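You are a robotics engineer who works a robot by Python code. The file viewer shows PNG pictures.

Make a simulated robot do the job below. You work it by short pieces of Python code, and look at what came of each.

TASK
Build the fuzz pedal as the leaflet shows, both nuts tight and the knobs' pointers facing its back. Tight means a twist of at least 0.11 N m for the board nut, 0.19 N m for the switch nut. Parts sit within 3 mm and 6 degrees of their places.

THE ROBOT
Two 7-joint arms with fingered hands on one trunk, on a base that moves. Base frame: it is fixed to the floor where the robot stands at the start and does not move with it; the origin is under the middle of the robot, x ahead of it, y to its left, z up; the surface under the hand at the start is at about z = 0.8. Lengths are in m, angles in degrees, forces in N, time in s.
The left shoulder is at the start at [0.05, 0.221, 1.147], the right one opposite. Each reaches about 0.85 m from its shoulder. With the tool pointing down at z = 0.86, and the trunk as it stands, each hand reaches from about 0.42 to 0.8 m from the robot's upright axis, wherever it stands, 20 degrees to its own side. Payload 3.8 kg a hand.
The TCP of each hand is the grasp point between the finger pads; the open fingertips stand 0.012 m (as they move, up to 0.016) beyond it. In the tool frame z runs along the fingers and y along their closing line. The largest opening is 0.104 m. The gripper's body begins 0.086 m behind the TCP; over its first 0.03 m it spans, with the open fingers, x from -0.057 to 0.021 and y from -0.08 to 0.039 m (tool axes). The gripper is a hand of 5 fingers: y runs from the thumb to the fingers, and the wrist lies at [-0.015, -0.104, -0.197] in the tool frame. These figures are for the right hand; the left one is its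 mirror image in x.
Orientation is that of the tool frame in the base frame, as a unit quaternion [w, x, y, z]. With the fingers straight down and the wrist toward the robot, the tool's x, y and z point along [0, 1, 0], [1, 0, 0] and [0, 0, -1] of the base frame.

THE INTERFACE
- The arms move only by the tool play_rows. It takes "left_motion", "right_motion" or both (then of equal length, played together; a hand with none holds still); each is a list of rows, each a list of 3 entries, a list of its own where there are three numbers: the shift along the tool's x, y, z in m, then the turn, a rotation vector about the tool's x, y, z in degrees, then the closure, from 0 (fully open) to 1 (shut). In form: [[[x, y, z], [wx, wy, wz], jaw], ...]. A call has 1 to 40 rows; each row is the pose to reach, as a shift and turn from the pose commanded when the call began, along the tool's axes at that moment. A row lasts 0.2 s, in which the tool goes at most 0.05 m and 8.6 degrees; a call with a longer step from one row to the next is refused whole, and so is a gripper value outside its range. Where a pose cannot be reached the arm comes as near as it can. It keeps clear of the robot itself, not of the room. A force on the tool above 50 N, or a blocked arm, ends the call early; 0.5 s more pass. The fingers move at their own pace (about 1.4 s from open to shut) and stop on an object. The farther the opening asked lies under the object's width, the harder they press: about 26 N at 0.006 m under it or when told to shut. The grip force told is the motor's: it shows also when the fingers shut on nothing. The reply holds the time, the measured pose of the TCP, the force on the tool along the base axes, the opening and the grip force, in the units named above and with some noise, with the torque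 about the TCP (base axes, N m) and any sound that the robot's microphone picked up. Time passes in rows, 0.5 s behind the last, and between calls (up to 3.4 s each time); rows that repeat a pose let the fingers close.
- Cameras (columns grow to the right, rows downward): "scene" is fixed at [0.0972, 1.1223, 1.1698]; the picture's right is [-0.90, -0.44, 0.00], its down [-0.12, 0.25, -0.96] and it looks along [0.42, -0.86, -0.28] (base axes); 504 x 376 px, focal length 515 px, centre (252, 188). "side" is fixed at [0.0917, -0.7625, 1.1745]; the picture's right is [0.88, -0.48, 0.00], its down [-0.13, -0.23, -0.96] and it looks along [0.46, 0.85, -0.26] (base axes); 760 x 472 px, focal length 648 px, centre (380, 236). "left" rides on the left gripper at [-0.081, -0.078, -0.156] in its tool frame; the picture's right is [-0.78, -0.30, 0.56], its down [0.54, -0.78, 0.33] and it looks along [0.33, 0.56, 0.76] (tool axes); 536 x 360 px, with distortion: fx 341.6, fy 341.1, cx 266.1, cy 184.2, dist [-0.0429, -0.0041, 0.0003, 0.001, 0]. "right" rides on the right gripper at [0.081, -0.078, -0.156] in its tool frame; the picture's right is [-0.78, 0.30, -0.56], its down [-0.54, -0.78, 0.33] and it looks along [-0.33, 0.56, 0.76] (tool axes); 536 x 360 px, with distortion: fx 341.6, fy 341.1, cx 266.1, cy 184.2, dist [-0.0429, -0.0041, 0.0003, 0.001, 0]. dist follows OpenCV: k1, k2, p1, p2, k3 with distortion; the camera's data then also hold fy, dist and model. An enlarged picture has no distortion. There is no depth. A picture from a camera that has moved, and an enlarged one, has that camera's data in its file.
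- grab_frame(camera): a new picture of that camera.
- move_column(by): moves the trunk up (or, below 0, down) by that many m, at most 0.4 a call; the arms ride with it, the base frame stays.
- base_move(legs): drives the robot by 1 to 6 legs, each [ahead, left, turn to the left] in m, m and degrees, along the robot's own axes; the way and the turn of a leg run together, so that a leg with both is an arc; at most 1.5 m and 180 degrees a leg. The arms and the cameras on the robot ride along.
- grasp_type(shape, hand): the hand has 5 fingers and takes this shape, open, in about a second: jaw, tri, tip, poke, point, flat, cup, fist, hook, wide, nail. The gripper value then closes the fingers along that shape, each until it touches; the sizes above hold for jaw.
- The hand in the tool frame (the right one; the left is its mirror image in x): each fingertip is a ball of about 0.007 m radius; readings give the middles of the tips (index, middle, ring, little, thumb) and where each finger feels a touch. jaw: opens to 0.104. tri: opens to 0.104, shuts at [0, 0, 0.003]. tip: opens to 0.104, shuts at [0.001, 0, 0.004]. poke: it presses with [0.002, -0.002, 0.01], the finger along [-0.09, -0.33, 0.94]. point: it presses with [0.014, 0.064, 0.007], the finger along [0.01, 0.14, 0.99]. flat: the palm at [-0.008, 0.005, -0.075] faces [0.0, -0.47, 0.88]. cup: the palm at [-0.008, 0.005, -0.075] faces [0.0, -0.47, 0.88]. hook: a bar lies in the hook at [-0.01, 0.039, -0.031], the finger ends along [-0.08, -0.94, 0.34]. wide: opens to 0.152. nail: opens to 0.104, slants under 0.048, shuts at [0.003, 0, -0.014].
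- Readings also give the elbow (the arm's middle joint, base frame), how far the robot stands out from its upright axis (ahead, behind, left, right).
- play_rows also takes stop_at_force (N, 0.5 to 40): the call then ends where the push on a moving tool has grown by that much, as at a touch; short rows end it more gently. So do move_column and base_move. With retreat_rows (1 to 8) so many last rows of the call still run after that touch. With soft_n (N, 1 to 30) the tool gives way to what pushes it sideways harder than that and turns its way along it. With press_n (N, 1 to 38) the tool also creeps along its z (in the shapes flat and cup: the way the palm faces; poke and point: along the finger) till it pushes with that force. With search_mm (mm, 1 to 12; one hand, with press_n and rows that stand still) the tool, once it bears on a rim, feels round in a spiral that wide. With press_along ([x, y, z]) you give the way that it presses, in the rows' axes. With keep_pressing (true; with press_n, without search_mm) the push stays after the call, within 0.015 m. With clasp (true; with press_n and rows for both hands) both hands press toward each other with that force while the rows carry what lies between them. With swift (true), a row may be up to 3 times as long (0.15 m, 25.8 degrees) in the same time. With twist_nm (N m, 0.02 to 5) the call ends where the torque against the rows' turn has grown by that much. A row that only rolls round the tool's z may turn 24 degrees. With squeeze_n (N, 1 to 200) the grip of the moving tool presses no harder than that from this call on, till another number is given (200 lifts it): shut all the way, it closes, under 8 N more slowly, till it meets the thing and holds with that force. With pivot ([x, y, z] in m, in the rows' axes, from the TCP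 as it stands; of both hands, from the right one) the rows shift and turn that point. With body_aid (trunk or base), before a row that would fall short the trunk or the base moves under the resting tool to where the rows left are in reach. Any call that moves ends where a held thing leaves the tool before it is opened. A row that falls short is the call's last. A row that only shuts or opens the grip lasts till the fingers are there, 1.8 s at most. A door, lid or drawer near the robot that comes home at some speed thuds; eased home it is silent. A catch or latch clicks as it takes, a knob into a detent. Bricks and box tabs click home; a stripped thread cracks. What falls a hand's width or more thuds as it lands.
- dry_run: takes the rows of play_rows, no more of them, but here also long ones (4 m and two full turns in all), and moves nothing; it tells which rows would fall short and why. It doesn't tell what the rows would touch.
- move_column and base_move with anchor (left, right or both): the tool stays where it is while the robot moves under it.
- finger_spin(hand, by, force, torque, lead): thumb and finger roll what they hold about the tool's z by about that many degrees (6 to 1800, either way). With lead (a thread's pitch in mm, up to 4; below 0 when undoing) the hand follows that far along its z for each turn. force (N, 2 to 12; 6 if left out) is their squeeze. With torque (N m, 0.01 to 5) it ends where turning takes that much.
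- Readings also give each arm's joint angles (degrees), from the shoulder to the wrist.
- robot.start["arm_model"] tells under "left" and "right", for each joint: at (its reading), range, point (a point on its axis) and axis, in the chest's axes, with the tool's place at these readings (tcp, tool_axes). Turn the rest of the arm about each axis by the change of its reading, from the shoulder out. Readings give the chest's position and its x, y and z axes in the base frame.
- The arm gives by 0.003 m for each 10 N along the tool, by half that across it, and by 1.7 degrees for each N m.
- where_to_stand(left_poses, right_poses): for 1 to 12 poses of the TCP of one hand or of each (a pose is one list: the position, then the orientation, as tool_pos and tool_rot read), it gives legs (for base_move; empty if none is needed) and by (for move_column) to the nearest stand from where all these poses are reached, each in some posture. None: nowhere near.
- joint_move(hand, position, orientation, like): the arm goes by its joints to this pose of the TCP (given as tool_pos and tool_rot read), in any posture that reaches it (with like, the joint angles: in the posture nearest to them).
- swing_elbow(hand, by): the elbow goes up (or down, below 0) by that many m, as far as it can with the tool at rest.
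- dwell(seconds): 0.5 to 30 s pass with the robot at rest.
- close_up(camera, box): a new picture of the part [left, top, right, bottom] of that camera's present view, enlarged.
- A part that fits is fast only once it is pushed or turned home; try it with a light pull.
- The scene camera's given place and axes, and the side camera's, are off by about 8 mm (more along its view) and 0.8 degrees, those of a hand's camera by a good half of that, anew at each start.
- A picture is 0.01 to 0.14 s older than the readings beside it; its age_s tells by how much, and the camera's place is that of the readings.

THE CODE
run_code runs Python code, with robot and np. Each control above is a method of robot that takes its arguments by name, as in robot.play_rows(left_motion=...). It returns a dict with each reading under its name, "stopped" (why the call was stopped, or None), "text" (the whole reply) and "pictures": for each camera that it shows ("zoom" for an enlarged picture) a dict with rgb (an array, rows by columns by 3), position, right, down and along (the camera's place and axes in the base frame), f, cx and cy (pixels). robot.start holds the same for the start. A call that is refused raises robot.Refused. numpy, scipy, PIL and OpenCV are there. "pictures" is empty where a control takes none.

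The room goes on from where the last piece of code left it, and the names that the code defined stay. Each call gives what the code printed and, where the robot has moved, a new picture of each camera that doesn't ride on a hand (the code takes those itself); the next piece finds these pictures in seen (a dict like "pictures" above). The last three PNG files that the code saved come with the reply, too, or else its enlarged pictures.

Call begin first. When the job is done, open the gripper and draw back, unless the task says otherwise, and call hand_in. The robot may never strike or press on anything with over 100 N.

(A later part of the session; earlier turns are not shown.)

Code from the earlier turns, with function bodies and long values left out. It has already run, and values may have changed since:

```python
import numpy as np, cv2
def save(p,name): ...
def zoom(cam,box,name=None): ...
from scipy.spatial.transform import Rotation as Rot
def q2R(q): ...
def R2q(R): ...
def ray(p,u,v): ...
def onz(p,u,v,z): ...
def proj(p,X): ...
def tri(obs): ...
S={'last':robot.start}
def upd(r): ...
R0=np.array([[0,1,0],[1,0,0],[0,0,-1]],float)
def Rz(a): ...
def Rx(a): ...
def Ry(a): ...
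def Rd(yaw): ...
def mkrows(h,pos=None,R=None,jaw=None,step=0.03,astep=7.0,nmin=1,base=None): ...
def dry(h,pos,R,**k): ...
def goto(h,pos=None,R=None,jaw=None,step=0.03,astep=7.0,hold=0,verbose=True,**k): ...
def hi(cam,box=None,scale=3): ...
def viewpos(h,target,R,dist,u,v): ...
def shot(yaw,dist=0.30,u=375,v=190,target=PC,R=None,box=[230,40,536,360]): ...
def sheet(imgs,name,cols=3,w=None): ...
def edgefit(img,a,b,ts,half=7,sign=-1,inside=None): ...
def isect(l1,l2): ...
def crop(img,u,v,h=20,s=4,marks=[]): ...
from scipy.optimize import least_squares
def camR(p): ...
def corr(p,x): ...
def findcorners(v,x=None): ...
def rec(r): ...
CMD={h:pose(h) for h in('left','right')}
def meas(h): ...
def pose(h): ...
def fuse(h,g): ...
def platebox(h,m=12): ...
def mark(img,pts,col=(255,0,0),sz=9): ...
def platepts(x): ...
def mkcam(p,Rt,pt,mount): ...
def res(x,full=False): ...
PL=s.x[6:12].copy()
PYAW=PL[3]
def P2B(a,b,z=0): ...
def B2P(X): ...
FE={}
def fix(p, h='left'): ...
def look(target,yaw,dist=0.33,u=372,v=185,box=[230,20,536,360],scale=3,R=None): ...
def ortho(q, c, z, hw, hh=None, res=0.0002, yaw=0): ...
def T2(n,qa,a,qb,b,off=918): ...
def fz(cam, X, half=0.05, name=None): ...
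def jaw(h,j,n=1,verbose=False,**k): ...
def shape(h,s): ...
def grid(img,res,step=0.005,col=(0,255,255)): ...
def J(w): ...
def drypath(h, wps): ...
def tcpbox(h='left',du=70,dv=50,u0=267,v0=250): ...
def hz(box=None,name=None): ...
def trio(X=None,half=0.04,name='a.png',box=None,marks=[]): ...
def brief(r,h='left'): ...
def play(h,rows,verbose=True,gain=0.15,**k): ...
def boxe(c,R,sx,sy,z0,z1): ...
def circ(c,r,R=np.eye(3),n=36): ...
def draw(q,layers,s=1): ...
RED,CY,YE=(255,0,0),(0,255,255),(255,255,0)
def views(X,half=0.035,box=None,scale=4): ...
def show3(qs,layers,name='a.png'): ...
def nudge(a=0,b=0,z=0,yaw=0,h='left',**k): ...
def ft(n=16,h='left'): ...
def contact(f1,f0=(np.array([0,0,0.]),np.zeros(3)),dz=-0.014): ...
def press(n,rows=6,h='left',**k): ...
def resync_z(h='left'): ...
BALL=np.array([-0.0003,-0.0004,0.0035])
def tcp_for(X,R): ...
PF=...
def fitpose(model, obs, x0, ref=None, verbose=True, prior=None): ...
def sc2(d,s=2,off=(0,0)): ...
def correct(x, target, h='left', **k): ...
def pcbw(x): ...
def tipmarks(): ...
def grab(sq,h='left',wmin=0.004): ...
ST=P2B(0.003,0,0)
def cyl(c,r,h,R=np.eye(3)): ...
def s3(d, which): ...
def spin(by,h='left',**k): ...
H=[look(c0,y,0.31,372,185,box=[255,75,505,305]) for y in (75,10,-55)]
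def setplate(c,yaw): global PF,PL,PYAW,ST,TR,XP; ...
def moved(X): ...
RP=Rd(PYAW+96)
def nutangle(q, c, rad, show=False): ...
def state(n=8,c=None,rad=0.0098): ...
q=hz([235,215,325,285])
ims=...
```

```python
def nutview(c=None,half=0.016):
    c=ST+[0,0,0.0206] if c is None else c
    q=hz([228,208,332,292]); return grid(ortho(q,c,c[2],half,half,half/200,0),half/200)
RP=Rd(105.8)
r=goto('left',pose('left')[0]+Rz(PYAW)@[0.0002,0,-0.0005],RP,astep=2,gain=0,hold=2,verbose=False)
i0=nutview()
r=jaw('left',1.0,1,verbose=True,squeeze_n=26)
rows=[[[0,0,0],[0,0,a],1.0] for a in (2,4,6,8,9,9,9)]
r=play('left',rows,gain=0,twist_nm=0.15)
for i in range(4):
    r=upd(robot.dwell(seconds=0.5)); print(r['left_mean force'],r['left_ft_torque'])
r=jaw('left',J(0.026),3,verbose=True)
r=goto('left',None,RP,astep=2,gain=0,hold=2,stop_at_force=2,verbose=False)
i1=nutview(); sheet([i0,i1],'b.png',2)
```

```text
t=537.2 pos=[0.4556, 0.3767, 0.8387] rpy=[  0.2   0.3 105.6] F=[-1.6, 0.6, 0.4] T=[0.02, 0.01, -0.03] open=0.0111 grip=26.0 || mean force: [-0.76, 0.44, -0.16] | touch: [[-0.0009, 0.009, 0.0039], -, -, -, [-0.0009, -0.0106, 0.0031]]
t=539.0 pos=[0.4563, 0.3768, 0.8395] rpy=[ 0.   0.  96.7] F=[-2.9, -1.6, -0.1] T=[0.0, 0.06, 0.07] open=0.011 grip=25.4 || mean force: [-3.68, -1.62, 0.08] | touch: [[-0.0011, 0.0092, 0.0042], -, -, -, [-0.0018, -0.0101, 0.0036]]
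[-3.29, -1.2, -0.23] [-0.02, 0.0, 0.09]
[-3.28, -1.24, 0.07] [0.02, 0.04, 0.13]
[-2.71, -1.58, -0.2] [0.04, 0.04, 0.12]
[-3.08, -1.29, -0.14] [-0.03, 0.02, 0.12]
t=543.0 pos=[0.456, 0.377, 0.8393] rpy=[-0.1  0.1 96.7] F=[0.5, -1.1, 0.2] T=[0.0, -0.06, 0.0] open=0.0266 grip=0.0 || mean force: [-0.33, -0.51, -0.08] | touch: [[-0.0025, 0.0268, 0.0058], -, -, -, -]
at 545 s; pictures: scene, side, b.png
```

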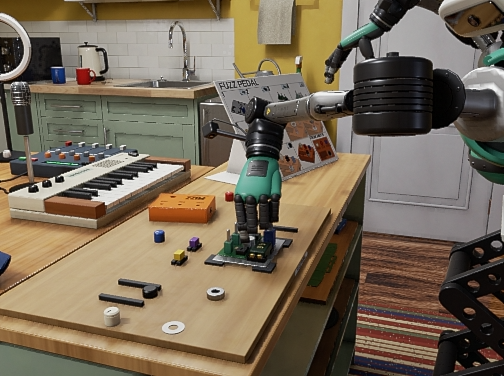

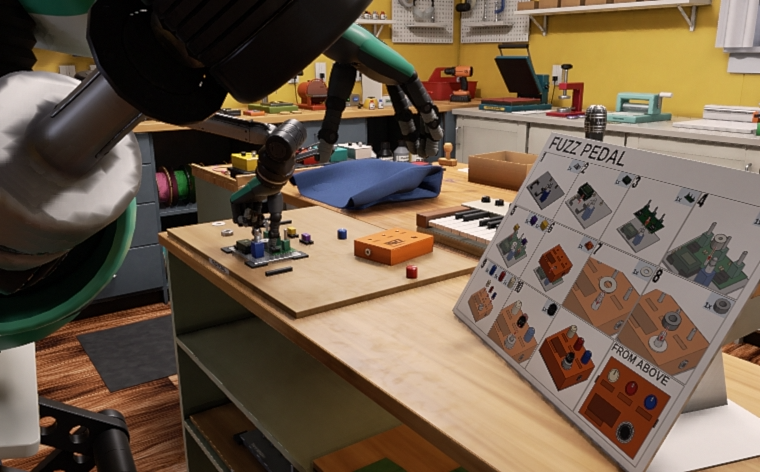

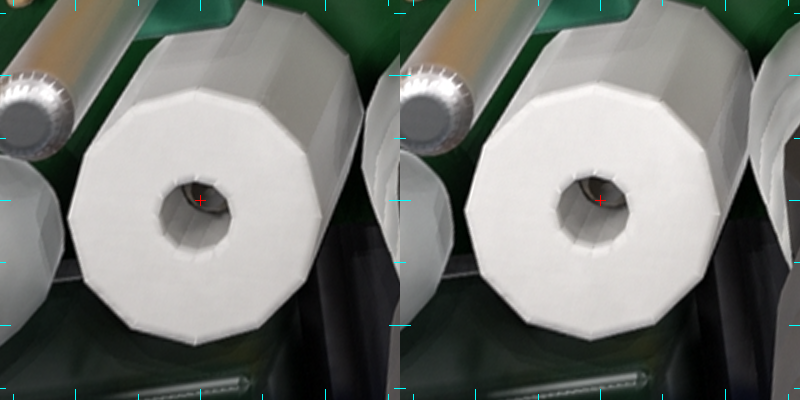

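```python
def stroke(yaw0,deg,tw,wopen=0.025,rate=3.5,nread=2,view=nutview):
    r=goto('left',None,Rd(yaw0),astep=3,gain=0,hold=1,verbose=False)
    r=jaw('left',1.0,1,squeeze_n=26); t0=r['left_ft_torque'][2]
    n=int(np.ceil(deg/rate)); rows=[[[0,0,0],[0,0,deg*(i+1)/n],1.0] for i in range(n)]
    p0,R0_=pose('left')
    r=play('left',rows,gain=0,twist_nm=tw,verbose=False); T=[r['left_ft_torque'][2]]; st=r['stopped']; CMD['left']=(p0,CMD['left'][1])
    yaw=Rot.from_matrix(meas('left')[1]@R0.T).as_euler('xyz',degrees=True)[2]
    for i in range(nread): r=upd(robot.dwell(seconds=0.5)); T.append(r['left_ft_torque'][2])
    print('start',yaw0,'end',round(yaw,1),'T0',t0,'T',T,'F',r['left_mean force'],st,[l for l in r['text'].split('\n') if 'sound' in l or 'heard' in l])
    r=jaw('left',J(wopen),1)
    return view()
ims=[stroke(105,11,0.16)]
sheet([i1]+ims,'b.png',2)
```

```text
start 105 end 94.4 T0 0.0 T [0.13, 0.13, 0.11] F [-1.72, -0.5, -0.02] None []
at 550 s; pictures: scene, side, b.png
```

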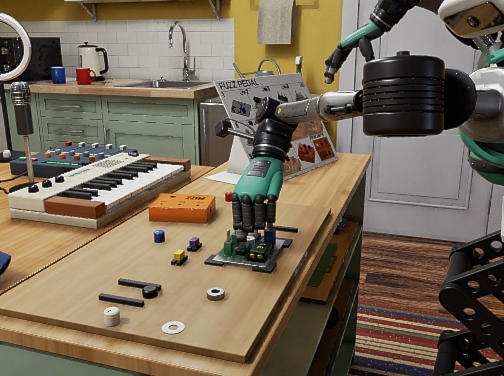

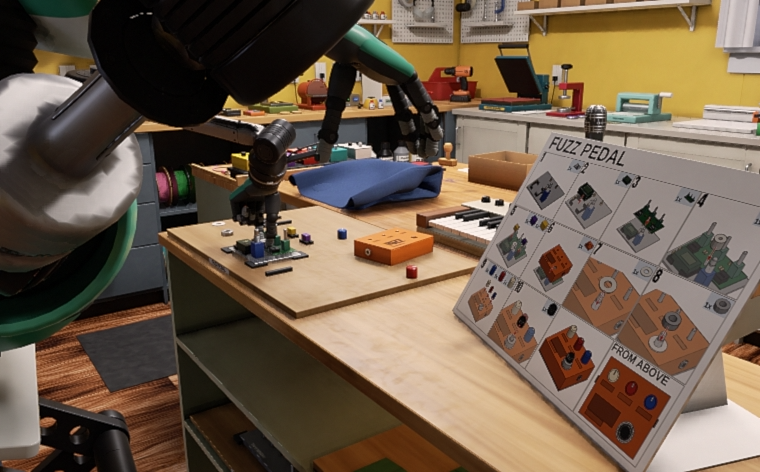

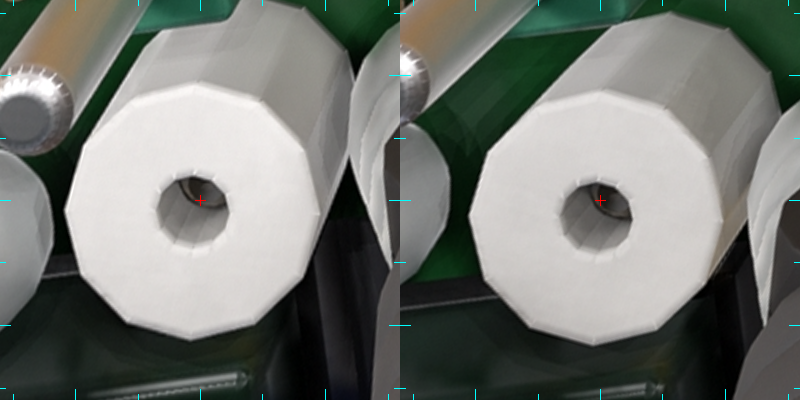

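```python
ims=[ims[0]]
ims.append(stroke(106,16,0.16,rate=4,nread=1))
ims.append(stroke(106,16,0.16,rate=8,nread=1))
sheet(ims,'b.png',3)
```

```text
start 106 end 90.1 T0 -0.01 T [0.11, 0.09] F [-3.65, -1.02, 0.14] None []
start 106 end 89.9 T0 0.04 T [0.13, 0.13] F [-4.26, -0.43, 0.26] None []
at 562 s; pictures: scene, side, b.png
```

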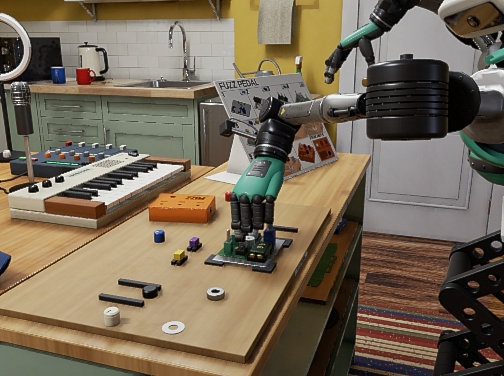

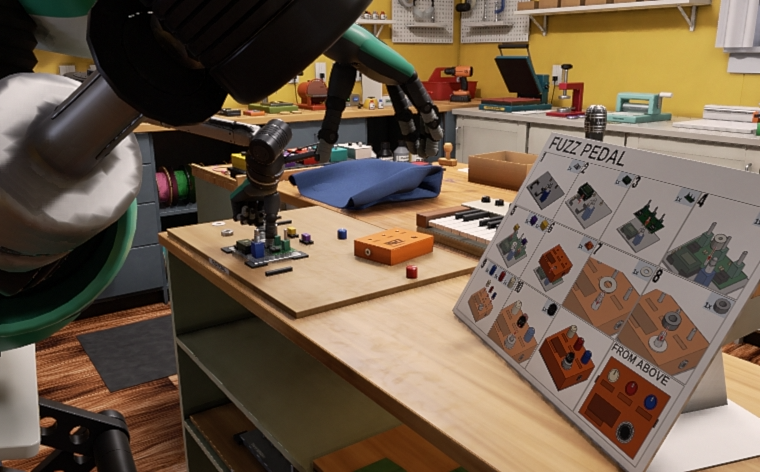

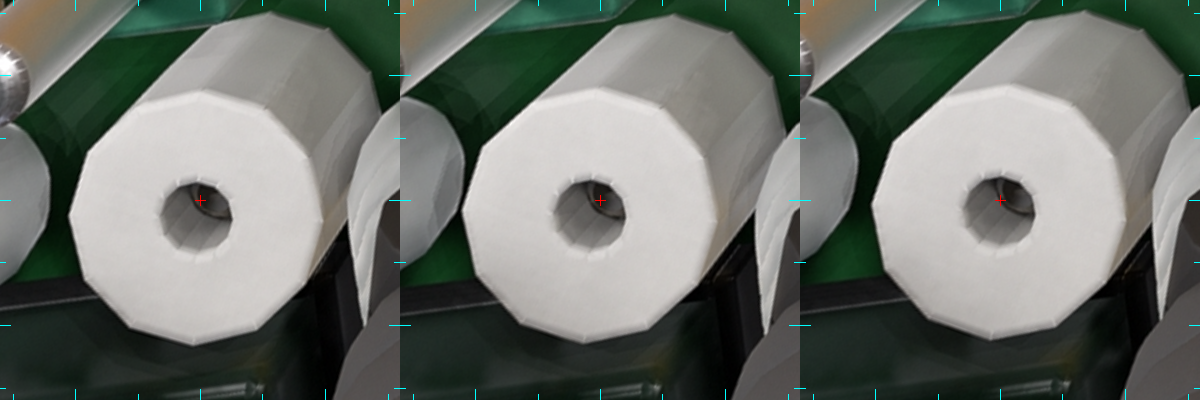

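```python
ims=[ims[-1]]
for i in range(6): v=stroke(103,13,0.17,rate=6.5,nread=3)
sheet(ims+[v],'b.png',2)
```

```text
start 103 end 90.3 T0 -0.01 T [0.08, 0.12, 0.08, 0.12] F [-2.22, -0.42, 0.04] None []
start 103 end 90.2 T0 0.03 T [0.11, 0.06, 0.1, 0.13] F [-3.16, -0.16, 0.4] None []
start 103 end 90.0 T0 0.01 T [0.08, 0.1, 0.09, 0.1] F [-3.19, 0.14, -0.16] None []
start 103 end 90.3 T0 -0.02 T [0.04, 0.1, 0.13, 0.1] F [-1.78, -0.65, 0.09] None []
start 103 end 90.1 T0 0.01 T [0.07, 0.12, 0.11, 0.1] F [-1.69, -0.95, -0.16] None []
start 103 end 90.2 T0 -0.01 T [0.06, 0.08, 0.05, 0.09] F [-2.83, -1.44, -0.42] None []
at 603 s; pictures: scene, side, b.png
```

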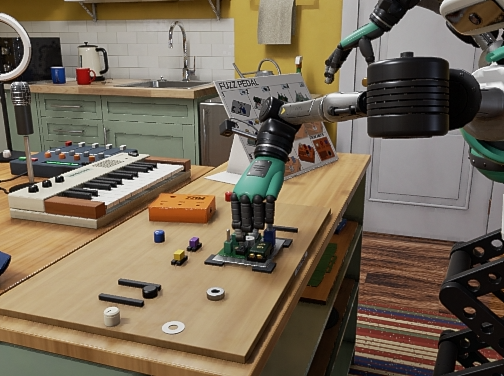

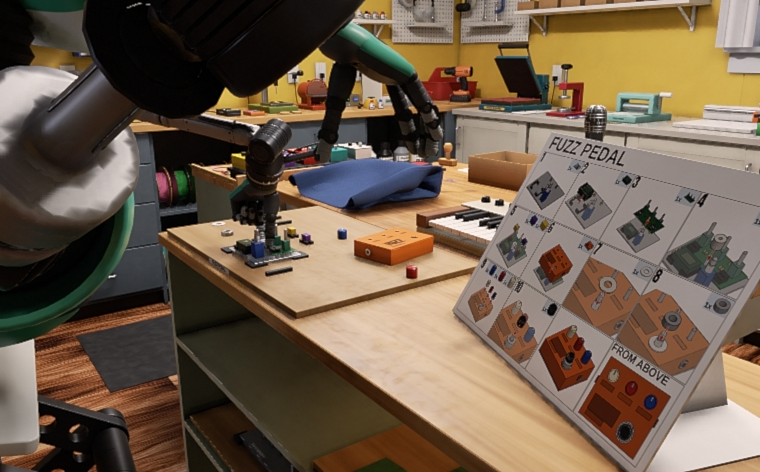

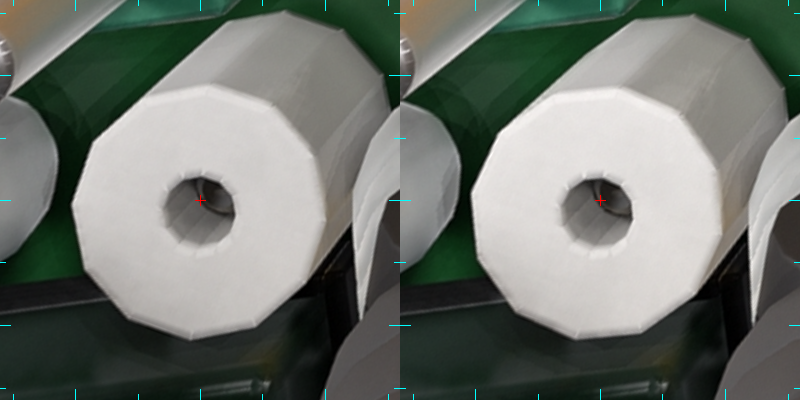

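```python
r=goto('left',None,Rd(97),astep=2,gain=0,hold=2,verbose=False); i0=nutview()
r=jaw('left',1.0,1,squeeze_n=26)
r=nudge(yaw=-4,astep=1,verbose=False)
for i in range(4):
    r=nudge(yaw=-1.7,astep=1,hold=1,verbose=False); F,T=ft(10)
    if T[2]>0.14 or np.linalg.norm(F)>5: break
r=jaw('left',J(0.025),1); r=goto('left',None,Rd(97),astep=2,gain=0,hold=2,verbose=False)
sheet([i0,nutview()],'b.png',2)
```

```text
F(a,b,z) [-1.3  -1.6   0.67] T(a,b,z) [-0.001  0.011  0.073]
F(a,b,z) [0.85 0.85 0.95] T(a,b,z) [0.043 0.002 0.108]
F(a,b,z) [1.58 1.52 1.19] T(a,b,z) [ 0.052 -0.007  0.142]
at 628 s; pictures: scene, side, b.png
```

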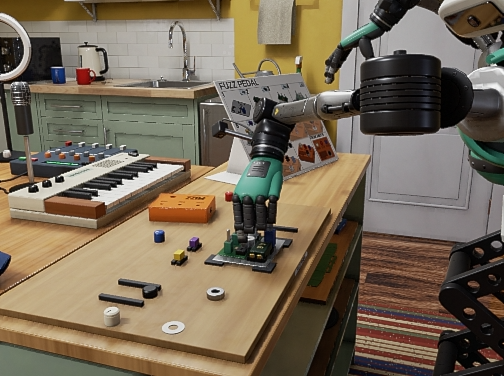

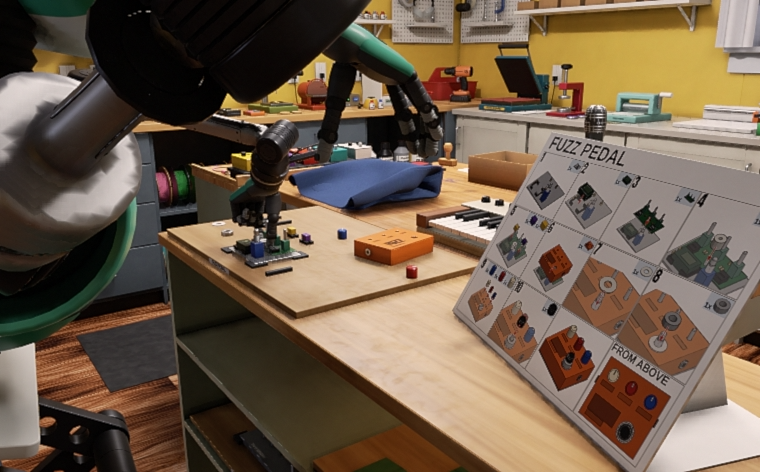

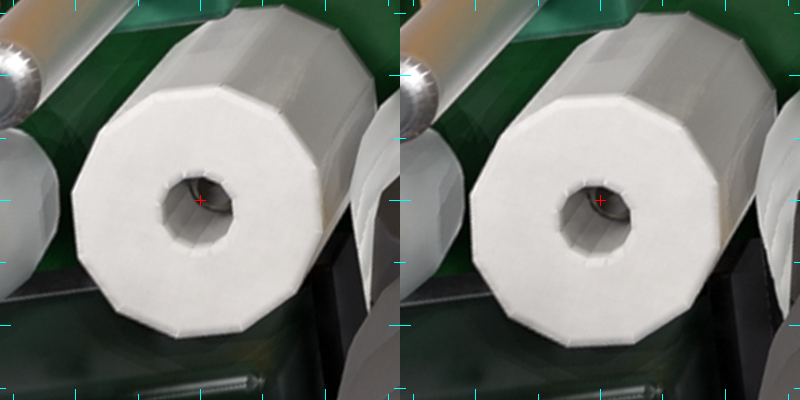

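```python
r=nudge(z=0.05,step=0.004,stop_at_force=2.5); r=nudge(z=0.04,step=0.015,verbose=False); r=jaw('left',J(0.04))
YE0=moved(FE['yel']); PU0=moved(FE['pur']); mid=(YE0+PU0)/2; print(YE0,PU0)
K=[look(mid,y,0.27,365,195,box=[270,90,480,300],scale=4) for y in (92,20)]
sheet([grid(ortho(q,mid,0.833,0.055,0.022,0.000125,0),0.000125) for q in K],'a.png',1)
b=fz('scene',mid-[0,0,0.008],0.04); c=fz('side',mid-[0,0,0.008],0.04); sheet([draw(b,[],2)[126:626,184:824],draw(c,[],2)[222:722,440:1080]],'b.png',2)
```

```text
t=631.1 pos=[0.4552, 0.3772, 0.8886] rpy=[ 0.2  0.2 96.9] F=[0.4, 0.0, 0.3] T=[0.02, 0.01, 0.01] open=0.0257 grip=0.1
[0.5439 0.462  0.8328] [0.5507 0.4024 0.8335]
t=634.3 pos=[0.497, 0.391, 0.9195] rpy=[ 0.1  0.3 92.2] F=[-0.4, 0.5,  [0.2294, 0.4612, 1.1372] None
t=637.0 pos=[0.4936, 0.4658, 0.9183] rpy=[ 0.3  0.  19.8] F=[0.2, 0.3, [0.0916, 0.5144, 1.0491] None
at 637 s; pictures: scene, side, a.png, b.png
```

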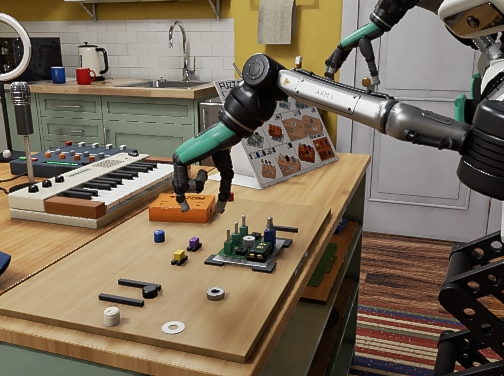

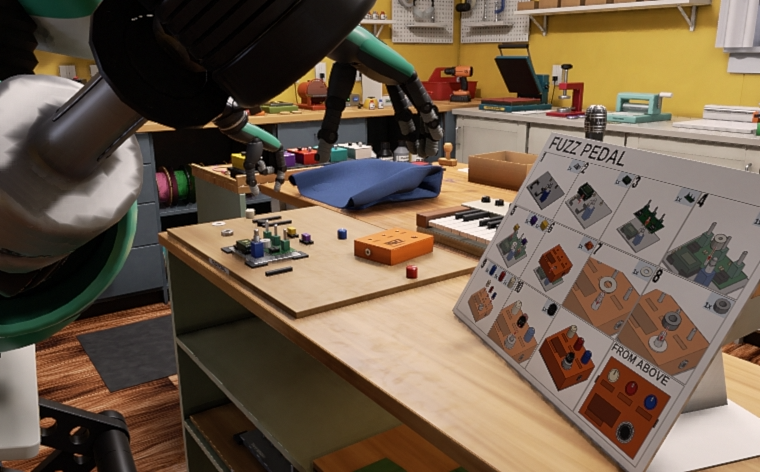

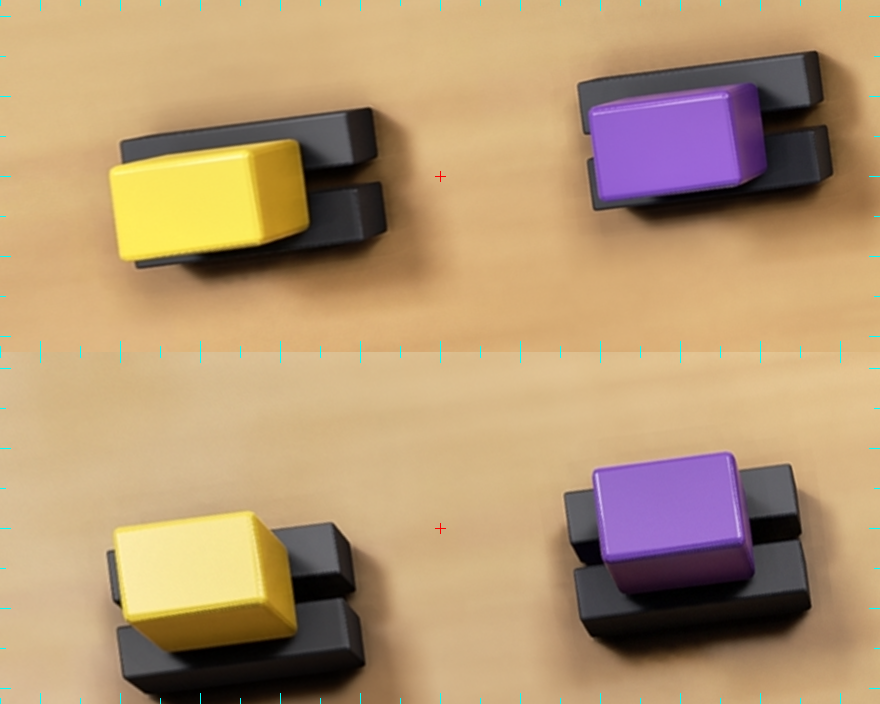

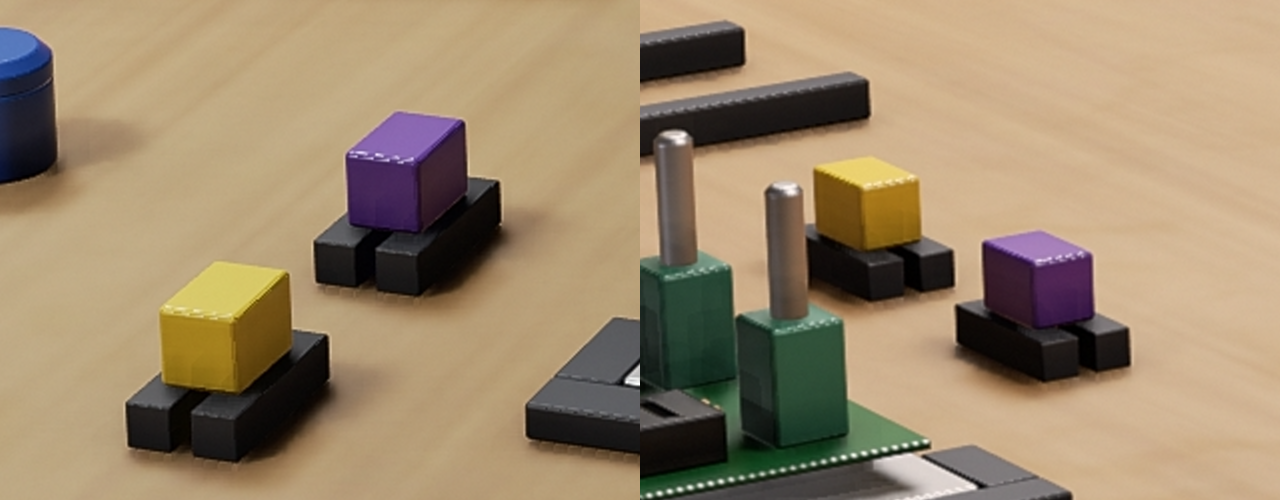

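```python
YEL=np.array([0.5430,0.4638,0.8328]); PUR=np.array([0.5505,0.4038,0.8328])
H2=[look(P2B(0,0,0.01),y,0.29,372,185,box=[255,60,510,320],scale=4) for y in (-20,75)]
c=P2B(0.003,0,0)
sheet([grid(ortho(q,c,PL[2]+0.0149,0.066,0.014,0.0001,PYAW),0.0001) for q in H2]+[grid(ortho(q,P2B(0.04,0,0),PL[2],0.066,0.010,0.0001,PYAW),0.0001) for q in H2[1:]]+[grid(ortho(q,P2B(-0.04,0,0),PL[2],0.066,0.010,0.0001,PYAW),0.0001) for q in H2],'a.png',1)
```

```text
t=639.0 pos=[0.4266, 0.447, 0.9315] rpy=[ -0.1  -0.3 -19.8] F=[-0.8, - [0.0403, 0.5063, 1.0055] None
t=643.2 pos=[0.3861, 0.3411, 0.9311] rpy=[ 0.  -0.3 75.2] F=[0.5, 0.5, [0.1538, 0.5042, 1.1172] None
at 643 s; pictures: scene, side, a.png
```

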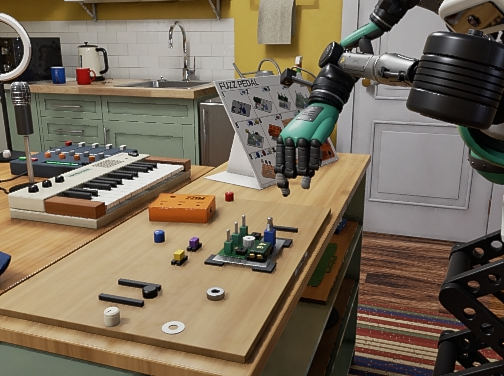

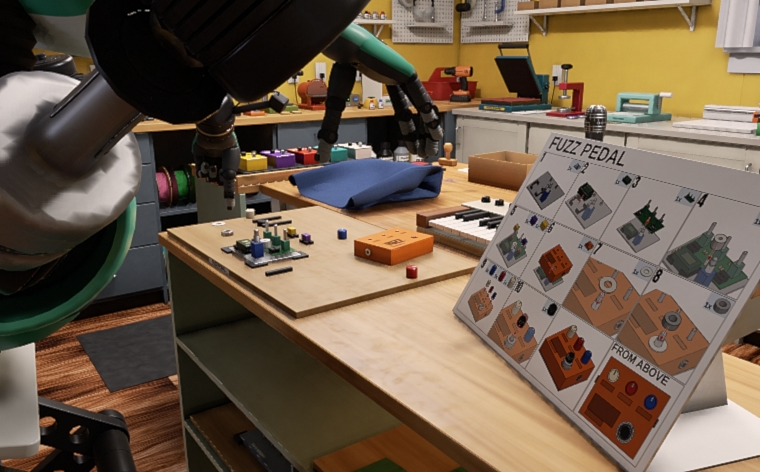

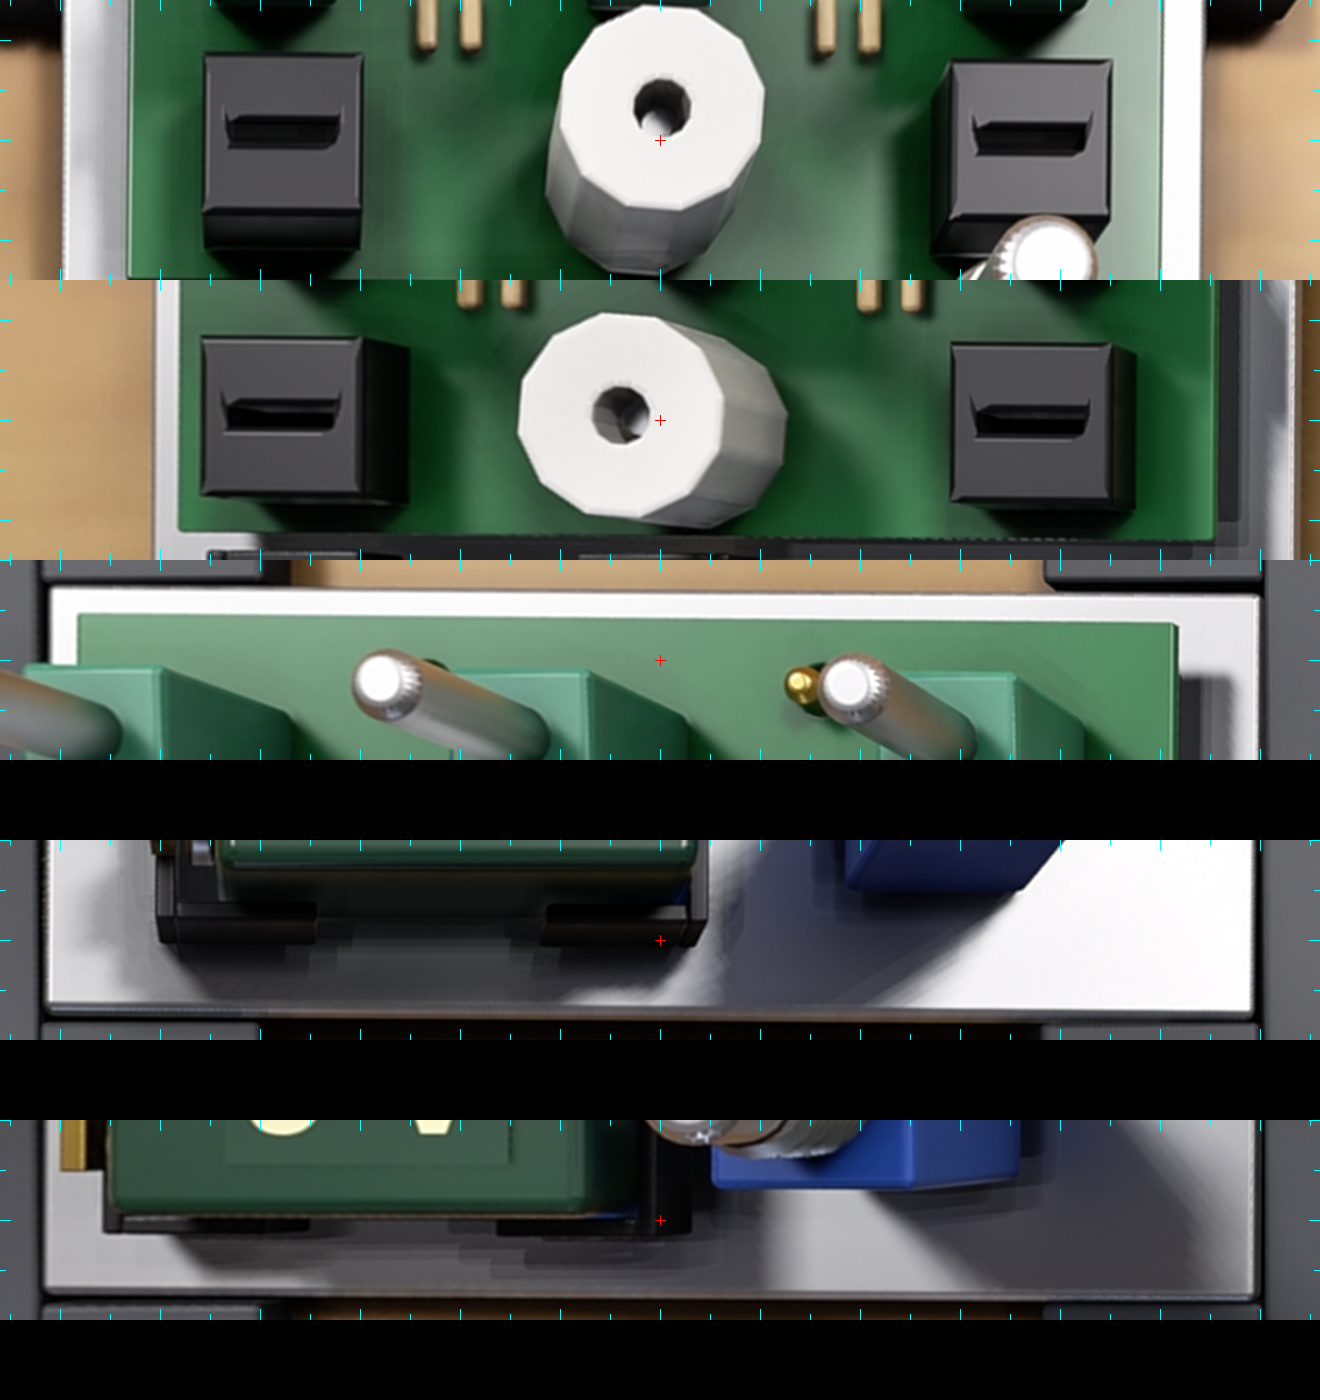

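```python
setplate(P2B(-0.0002,0.0009,0),6.88)
SL=np.array([0.0037,0.0369,0.0149]); SR=np.array([0.0035,-0.0379,0.0149])
def pick_at(X,R,w,hover=0.035,check=True,marks=[]):
    goto('left',tcp_for(X+[0,0,0.085],R),R,jaw=J(w),step=0.02,verbose=False)
    goto('left',tcp_for(X+[0,0,hover],R),step=0.012,hold=1,verbose=False)
    r=goto('left',tcp_for(X,R),step=0.003,stop_at_force=2,hold=1)
    if check: trio(marks=marks,half=0.03)
    return r
RG=Rd(97.3); GY=YEL-[0,0,0.0035]
r=pick_at(GY,RG,0.029,marks=[YEL])
```

```text
t=650.6 pos=[0.5425, 0.4633, 0.8324] rpy=[ 0.1  0.2 97.5] F=[-0.1, -0.1, 0.8] T=[-0.02, 0.01, 0.01] open=0.028 grip=0.1
at 651 s; pictures: scene, side, a.png
```

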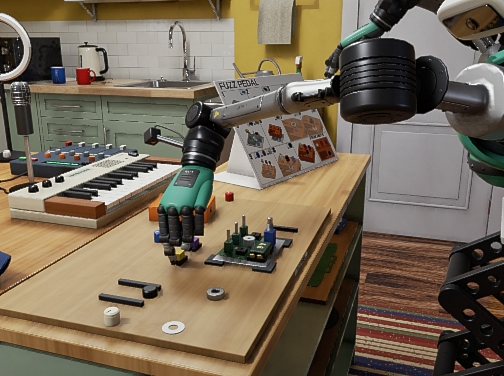

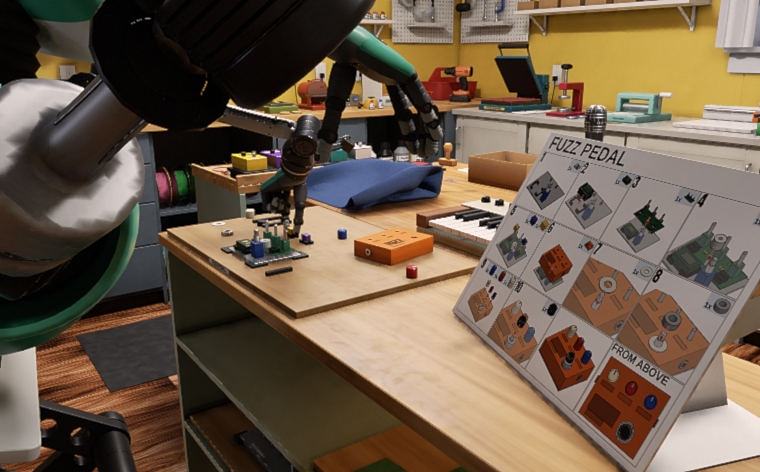

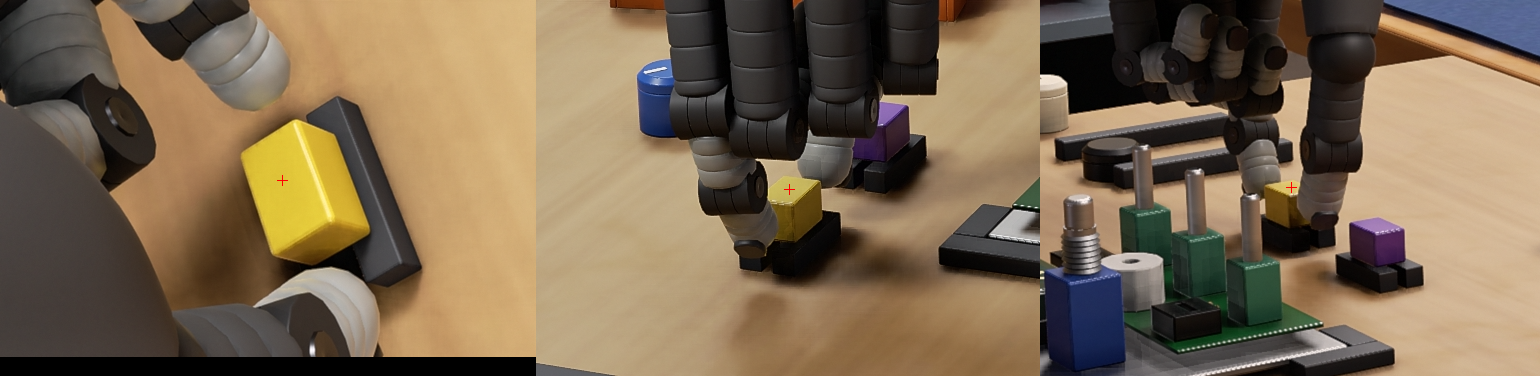

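```python
r=nudge(0,-0.0007,0,hold=1,verbose=False)
grab(8)
r=nudge(z=0.015,step=0.003,stop_at_force=4); r=nudge(z=0.055,step=0.015,verbose=False)
RP=Rd(PYAW+90-0.15); S0=P2B(*SL)
r=goto('left',tcp_for(S0+[0,0,0.07],RP),RP,step=0.012,verbose=False)
r=goto('left',tcp_for(S0+[0,0,0.035],RP),step=0.008,stop_at_force=2,verbose=False)
r=goto('left',tcp_for(S0+[0,0,0.008+0.012],RP),step=0.003,stop_at_force=2,hold=2)
def plugw(c,R=None):
    R=Rz(PYAW) if R is None else R
    return boxe(c,R,0.012,0.0178,0,0.0115)
def sockw(S_): return [boxe(P2B(*S_),Rz(PYAW),0.016,0.016,0,0)[0],boxe(P2B(*S_),Rz(PYAW),0.0035,0.011,0,0)[0]]
def plugview(S_):
    S0=P2B(*S_); qs=(fix(hi('left',[225,195,365,300],6)),fz('scene',S0+[0,0,0.008],0.03),fz('side',S0+[0,0,0.008],0.03))
    p,R=pose('left'); c=p+R@BALL-[0,0,0.008]; show3(qs,[(plugw(c),RED),(sockw(S_),CY)]); print('model bottom',B2P(c)-S_); return qs
qs=plugview(SL)
```

```text
t=653.0 pos=[0.5425, 0.4631, 0.8325] rpy=[ 0.1  0.2 97.5] F=[-0.5, -0.2, -0.5] T=[0.02, -0.01, 0.01] open=0.013 grip=8.1 || mean force: [-0.14, -0.05, 0.17] | touch: [[-0.001, 0.0078, 0.0037], -, -, -, [0.0004, -0.0101, 0.0028]]
[-0.0014, 0.0126, 0.0037] [-0.0004, -0.0164, 0.0028]
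t=654.4 pos=[0.5425, 0.4636, 0.8485] rpy=[ 0.1  0.2 97.5] F=[-0.8, 0.4, 0.1] T=[0.01, 0.01, 0.03] open=0.013 grip=7.9 || touch: [[-0.0003, 0.0082, 0.0042], -, -, -, [0.0006, -0.0091, 0.0034]]
t=661.7 pos=[0.4523, 0.4143, 0.8573] rpy=[ 0.2 -0.2 96.9] F=[-1.0, -0.5, 0.0] T=[0.0, 0.02, -0.01] open=0.0131 grip=8.1 || mean force: [-0.18, -0.18, 0.16] | touch: [[-0.001, 0.008, 0.0037], -, -, -, [0.0011, -0.01, 0.0029]]
model bottom [-0.0001  0.      0.012 ]
at 662 s; pictures: scene, side, h.png, a.png
```

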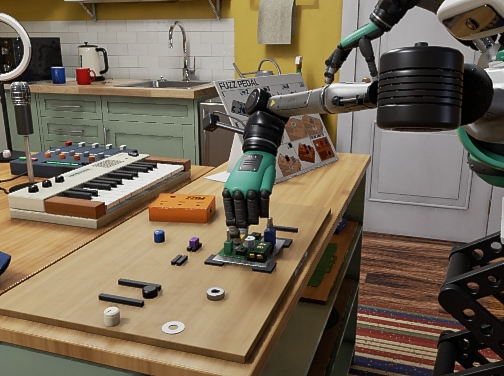

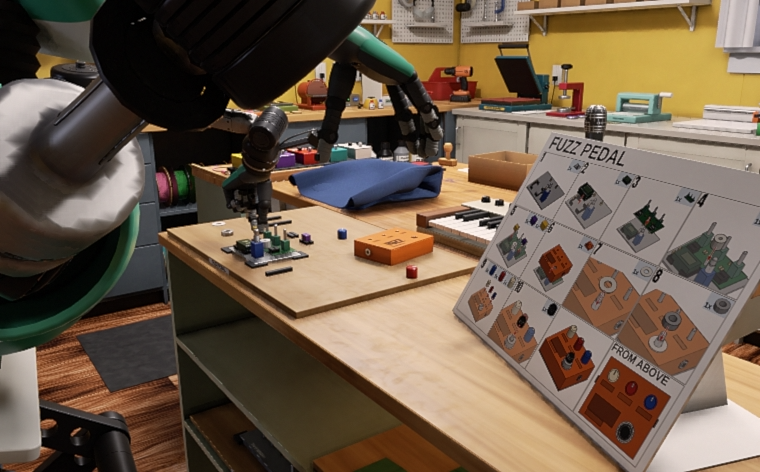

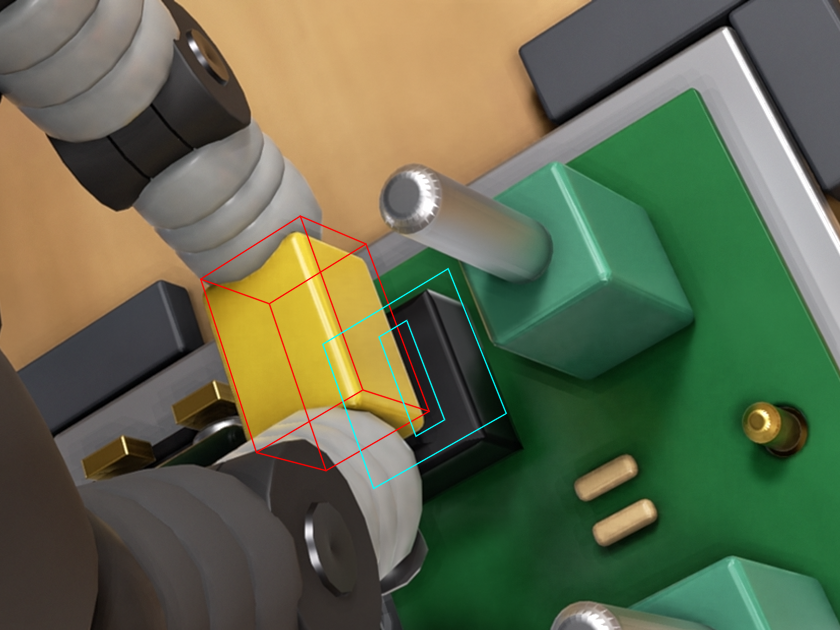

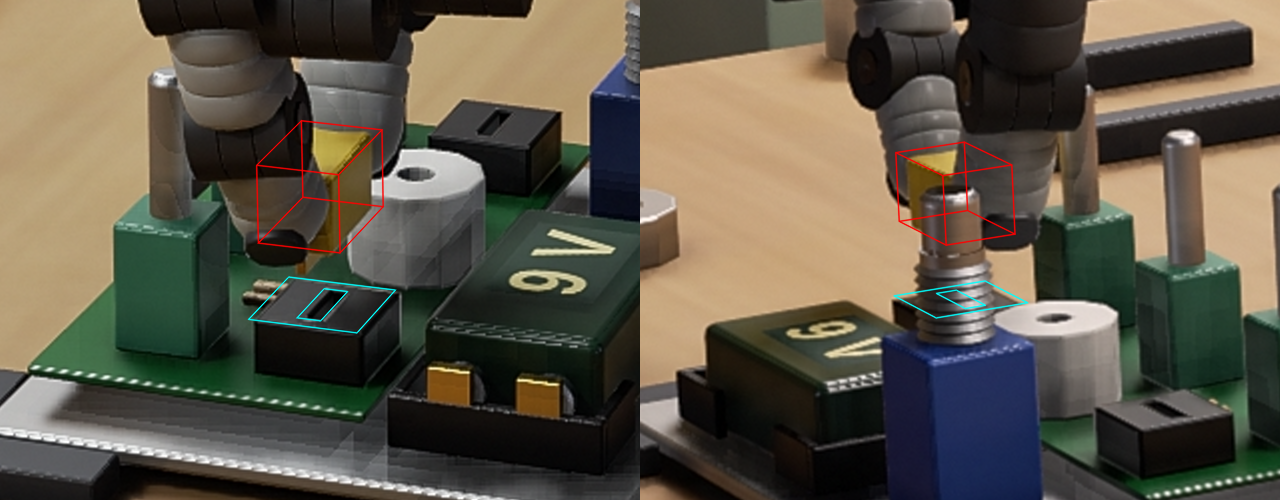

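```python
GM={f"{z}{i}{j}":(sa*0.006,sb*0.0089,zz) for z,zz in(('t',0.0115),('b',0)) for i,sa in(('B',1),('F',-1)) for j,sb in(('L',1),('R',-1))}
def sockref(S_):
    d=dict(PF)
    for z,zz in(('t',0),('b',-0.0083)):
        for i,sa in(('B',1),('F',-1)):
            for j,sb in(('L',1),('R',-1)): d[f"s{z}{i}{j}"]=P2B(*(S_+[sa*0.008,sb*0.008,zz]))
    d['slot']=P2B(*S_); d['nut']=P2B(0.003,0,0.0206); return d
ref=sockref(SL)
print({n:np.round(proj(qs[0],ref[n]),0) for n in('pinL','BL','stBL','stBR','sbBR')})
print({n:np.round(proj(qs[1],ref[n])*2-(184,126),0) for n in('nut','stBL','stFL','stFR','sbFL','sbBL','slot')})
print({n:np.round(proj(qs[2],ref[n])*2-(440-640,222),0) for n in('nut','sw','stFL')})
im=draw(qs[1],[],4)[252+200:252+800,368+400:368+1000]; im2=draw(qs[2],[],4)[444+200:444+800,880+300:880+900]; sheet([im,im2],'a.png',2)
```

```text
{'pinL': array([776., 400.]), 'BL': array([741.,   6.]), 'stBL': array([448., 268.]), 'stBR': array([506., 413.]), 'sbBR': array([546., 427.])}
{'nut': array([413., 174.]), 'stBL': array([248., 319.]), 'stFL': array([357., 332.]), 'stFR': array([395., 290.]), 'sbFL': array([357., 388.]), 'sbBL': array([249., 374.]), 'slot': array([322., 304.])}
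{'nut': array([1055.,  317.]), 'sw': array([949., 192.]), 'stFL': array([894., 295.])}
at 662 s; pictures: a.png
```

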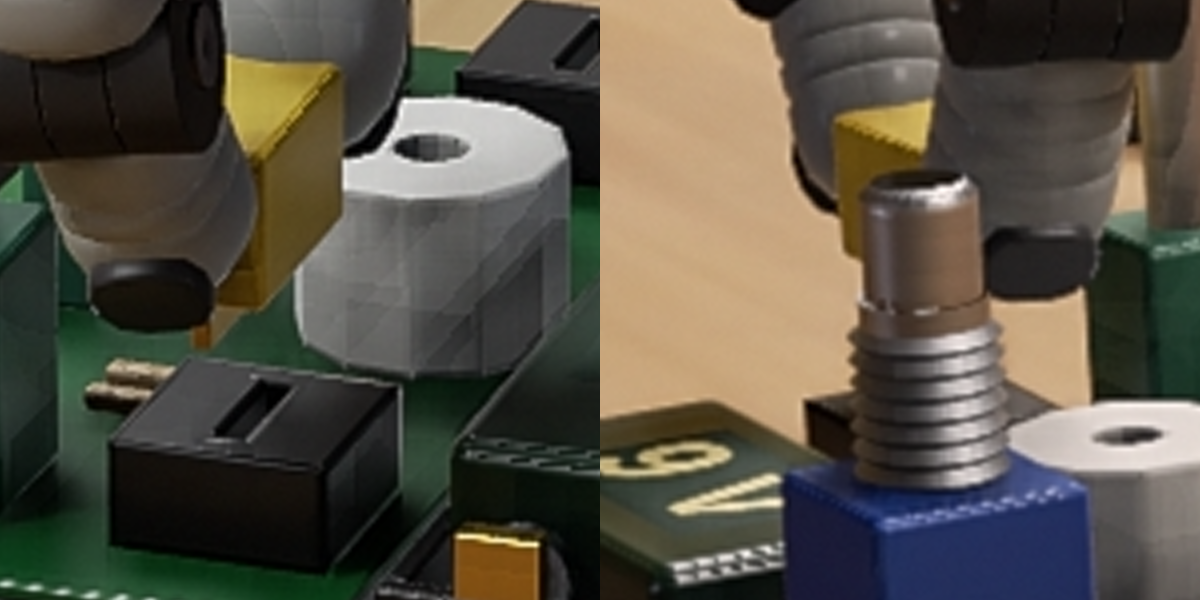

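```python
SL[2]=SR[2]=0.0140
def sockref(S_):
    d=dict(PF)
    for z,zz in(('t',0),('b',-0.0076)):
        for i,sa in(('B',1),('F',-1)):
            for j,sb in(('L',1),('R',-1)): d[f"s{z}{i}{j}"]=P2B(*(S_+[sa*0.008,sb*0.008,zz]))
    d['slot']=P2B(*S_); d['nut']=P2B(0.003,0,0.0206); return d
def fitpose(model,obs,x0,ref=None,verbose=True,prior=None,csd=0.0015):
    ref=PF if ref is None else ref
    def f(x):
        R=Rz(PYAW)@Rot.from_rotvec(x[3:6],degrees=True).as_matrix(); c=P2B(*x[:3]); o=[]
        for i,(q,pp,fp,sg) in enumerate(obs):
            q2=dict(q); d=x[6+3*i:9+3*i]; q2['position']=q['position']+d
            for n,uv in pp.items(): o+=list((proj(q2,c+R@np.array(model[n]))-uv)/sg)
            for n,uv in fp.items(): o+=list((proj(q2,ref[n])-uv)/sg)
            o+=list(d/csd)
        if prior is not None: o+=list((x[:6]-x0)/np.array(prior))
        return np.array(o)
    s=least_squares(f,np.r_[x0,np.zeros(3*len(obs))],x_scale=np.r_[[.001]*3,[1]*3,[.001]*3*len(obs)],loss='soft_l1',f_scale=1.5)
    sd_=np.sqrt(np.diag(np.linalg.inv(s.jac.T@s.jac)))
    if verbose: print('pos mm',np.round(s.x[:3]*1000,2),'rot',np.round(s.x[3:6],2),'sd',np.round(sd_[:3]*1000,2),np.round(sd_[3:6],2),'cam',np.round(s.x[6:]*1000,1),'rms',round(float(s.fun.std()),2),'max',round(float(abs(s.fun).max()),1))
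    return s.x[:6]
obs=[(qs[0],dict(tBL=(300,228),tBR=(351,404),bBL=(365,256),bBR=(427,427)),dict(stBL=(428,290),stBR=(484,434),sbBR=(523,448)),2.5),
(qs[1],sc2(dict(bFL=(260,309),tFL=(256,166),tFR=(344,64),bFR=(344,209)),4,(768,452)),sc2(dict(stBL=(108,444),stFL=(326,470),stFR=(402,381),sbFL=(328,571),sbBL=(109,546),slot=(254,409)),4,(768,452)),0.8),
(qs[2],sc2(dict(tFL=(835,119),bFL=(842,250)),4,(580,644)),sc2(dict(stFL=(803,398),nut=(1127,435)),4,(580,644)),0.8)]
x=fitpose(GM,obs,np.r_[SL+[0,0,0.012],0,0,0],ref=sockref(SL),prior=[.005,.005,.005,4,4,4]); print(x[:3]-SL)
```

```text
pos mm [ 6.01 36.68 25.89] rot [-2.12 -1.32 -0.62] sd [0.17 0.2  0.18] [0.72 0.88 0.61] cam [ 2.6  1.4 -1.2  0.5  0.7 -0.4  0.3 -0.1 -0.1] rms 0.73 max 2.1
[ 0.0023 -0.0002  0.0119]
at 662 s; pictures: none, as the robot has not moved
```

```python
x[3:6]*=0.7
r=correct(x,np.r_[SL+[0,0,0.0075],0,0,-0.15])
i0=draw(fz('scene',P2B(*SL)+[0,0,0.008],0.03),[],4)[452:1052,768:1368]
z0=pose('left')[0][2]
r=nudge(z=-0.010,step=0.0004,stop_at_force=2); print('gap',0.0075+pose('left')[0][2]-z0)
i1=draw(fz('scene',P2B(*SL)+[0,0,0.008],0.03),[],4)[452:1052,768:1368]; sheet([i0,i1],'a.png',2)
```

```text
t=662.8 pos=[0.4505, 0.4142, 0.8541] rpy=[ 0.7 -1.1 96.8] F=[-0.2, 0.0, -0.3] T=[0.01, -0.02, -0.05] open=0.0133 grip=8.4 || mean force: [0.34, -0.09, -0.11] | touch: [[-0.0011, 0.0087, 0.0042], -, -, -, [0.0001, -0.0103, 0.0032]]
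t=665.6 pos=[0.4514, 0.4157, 0.8506] rpy=[ 0.8 -1.7 96.8] F=[-0.4, -0.3, 0.9] T=[0.01, 0.0, 0.03] open=0.0133 grip=8.0 || touch: [[-0.0006, 0.0084, 0.0034], -, -, -, [-0.0003, -0.0094, 0.003]] | stopped in row 11 (left hand): FORCE
gap 0.00513146832594813
at 666 s; pictures: scene, side, a.png
```

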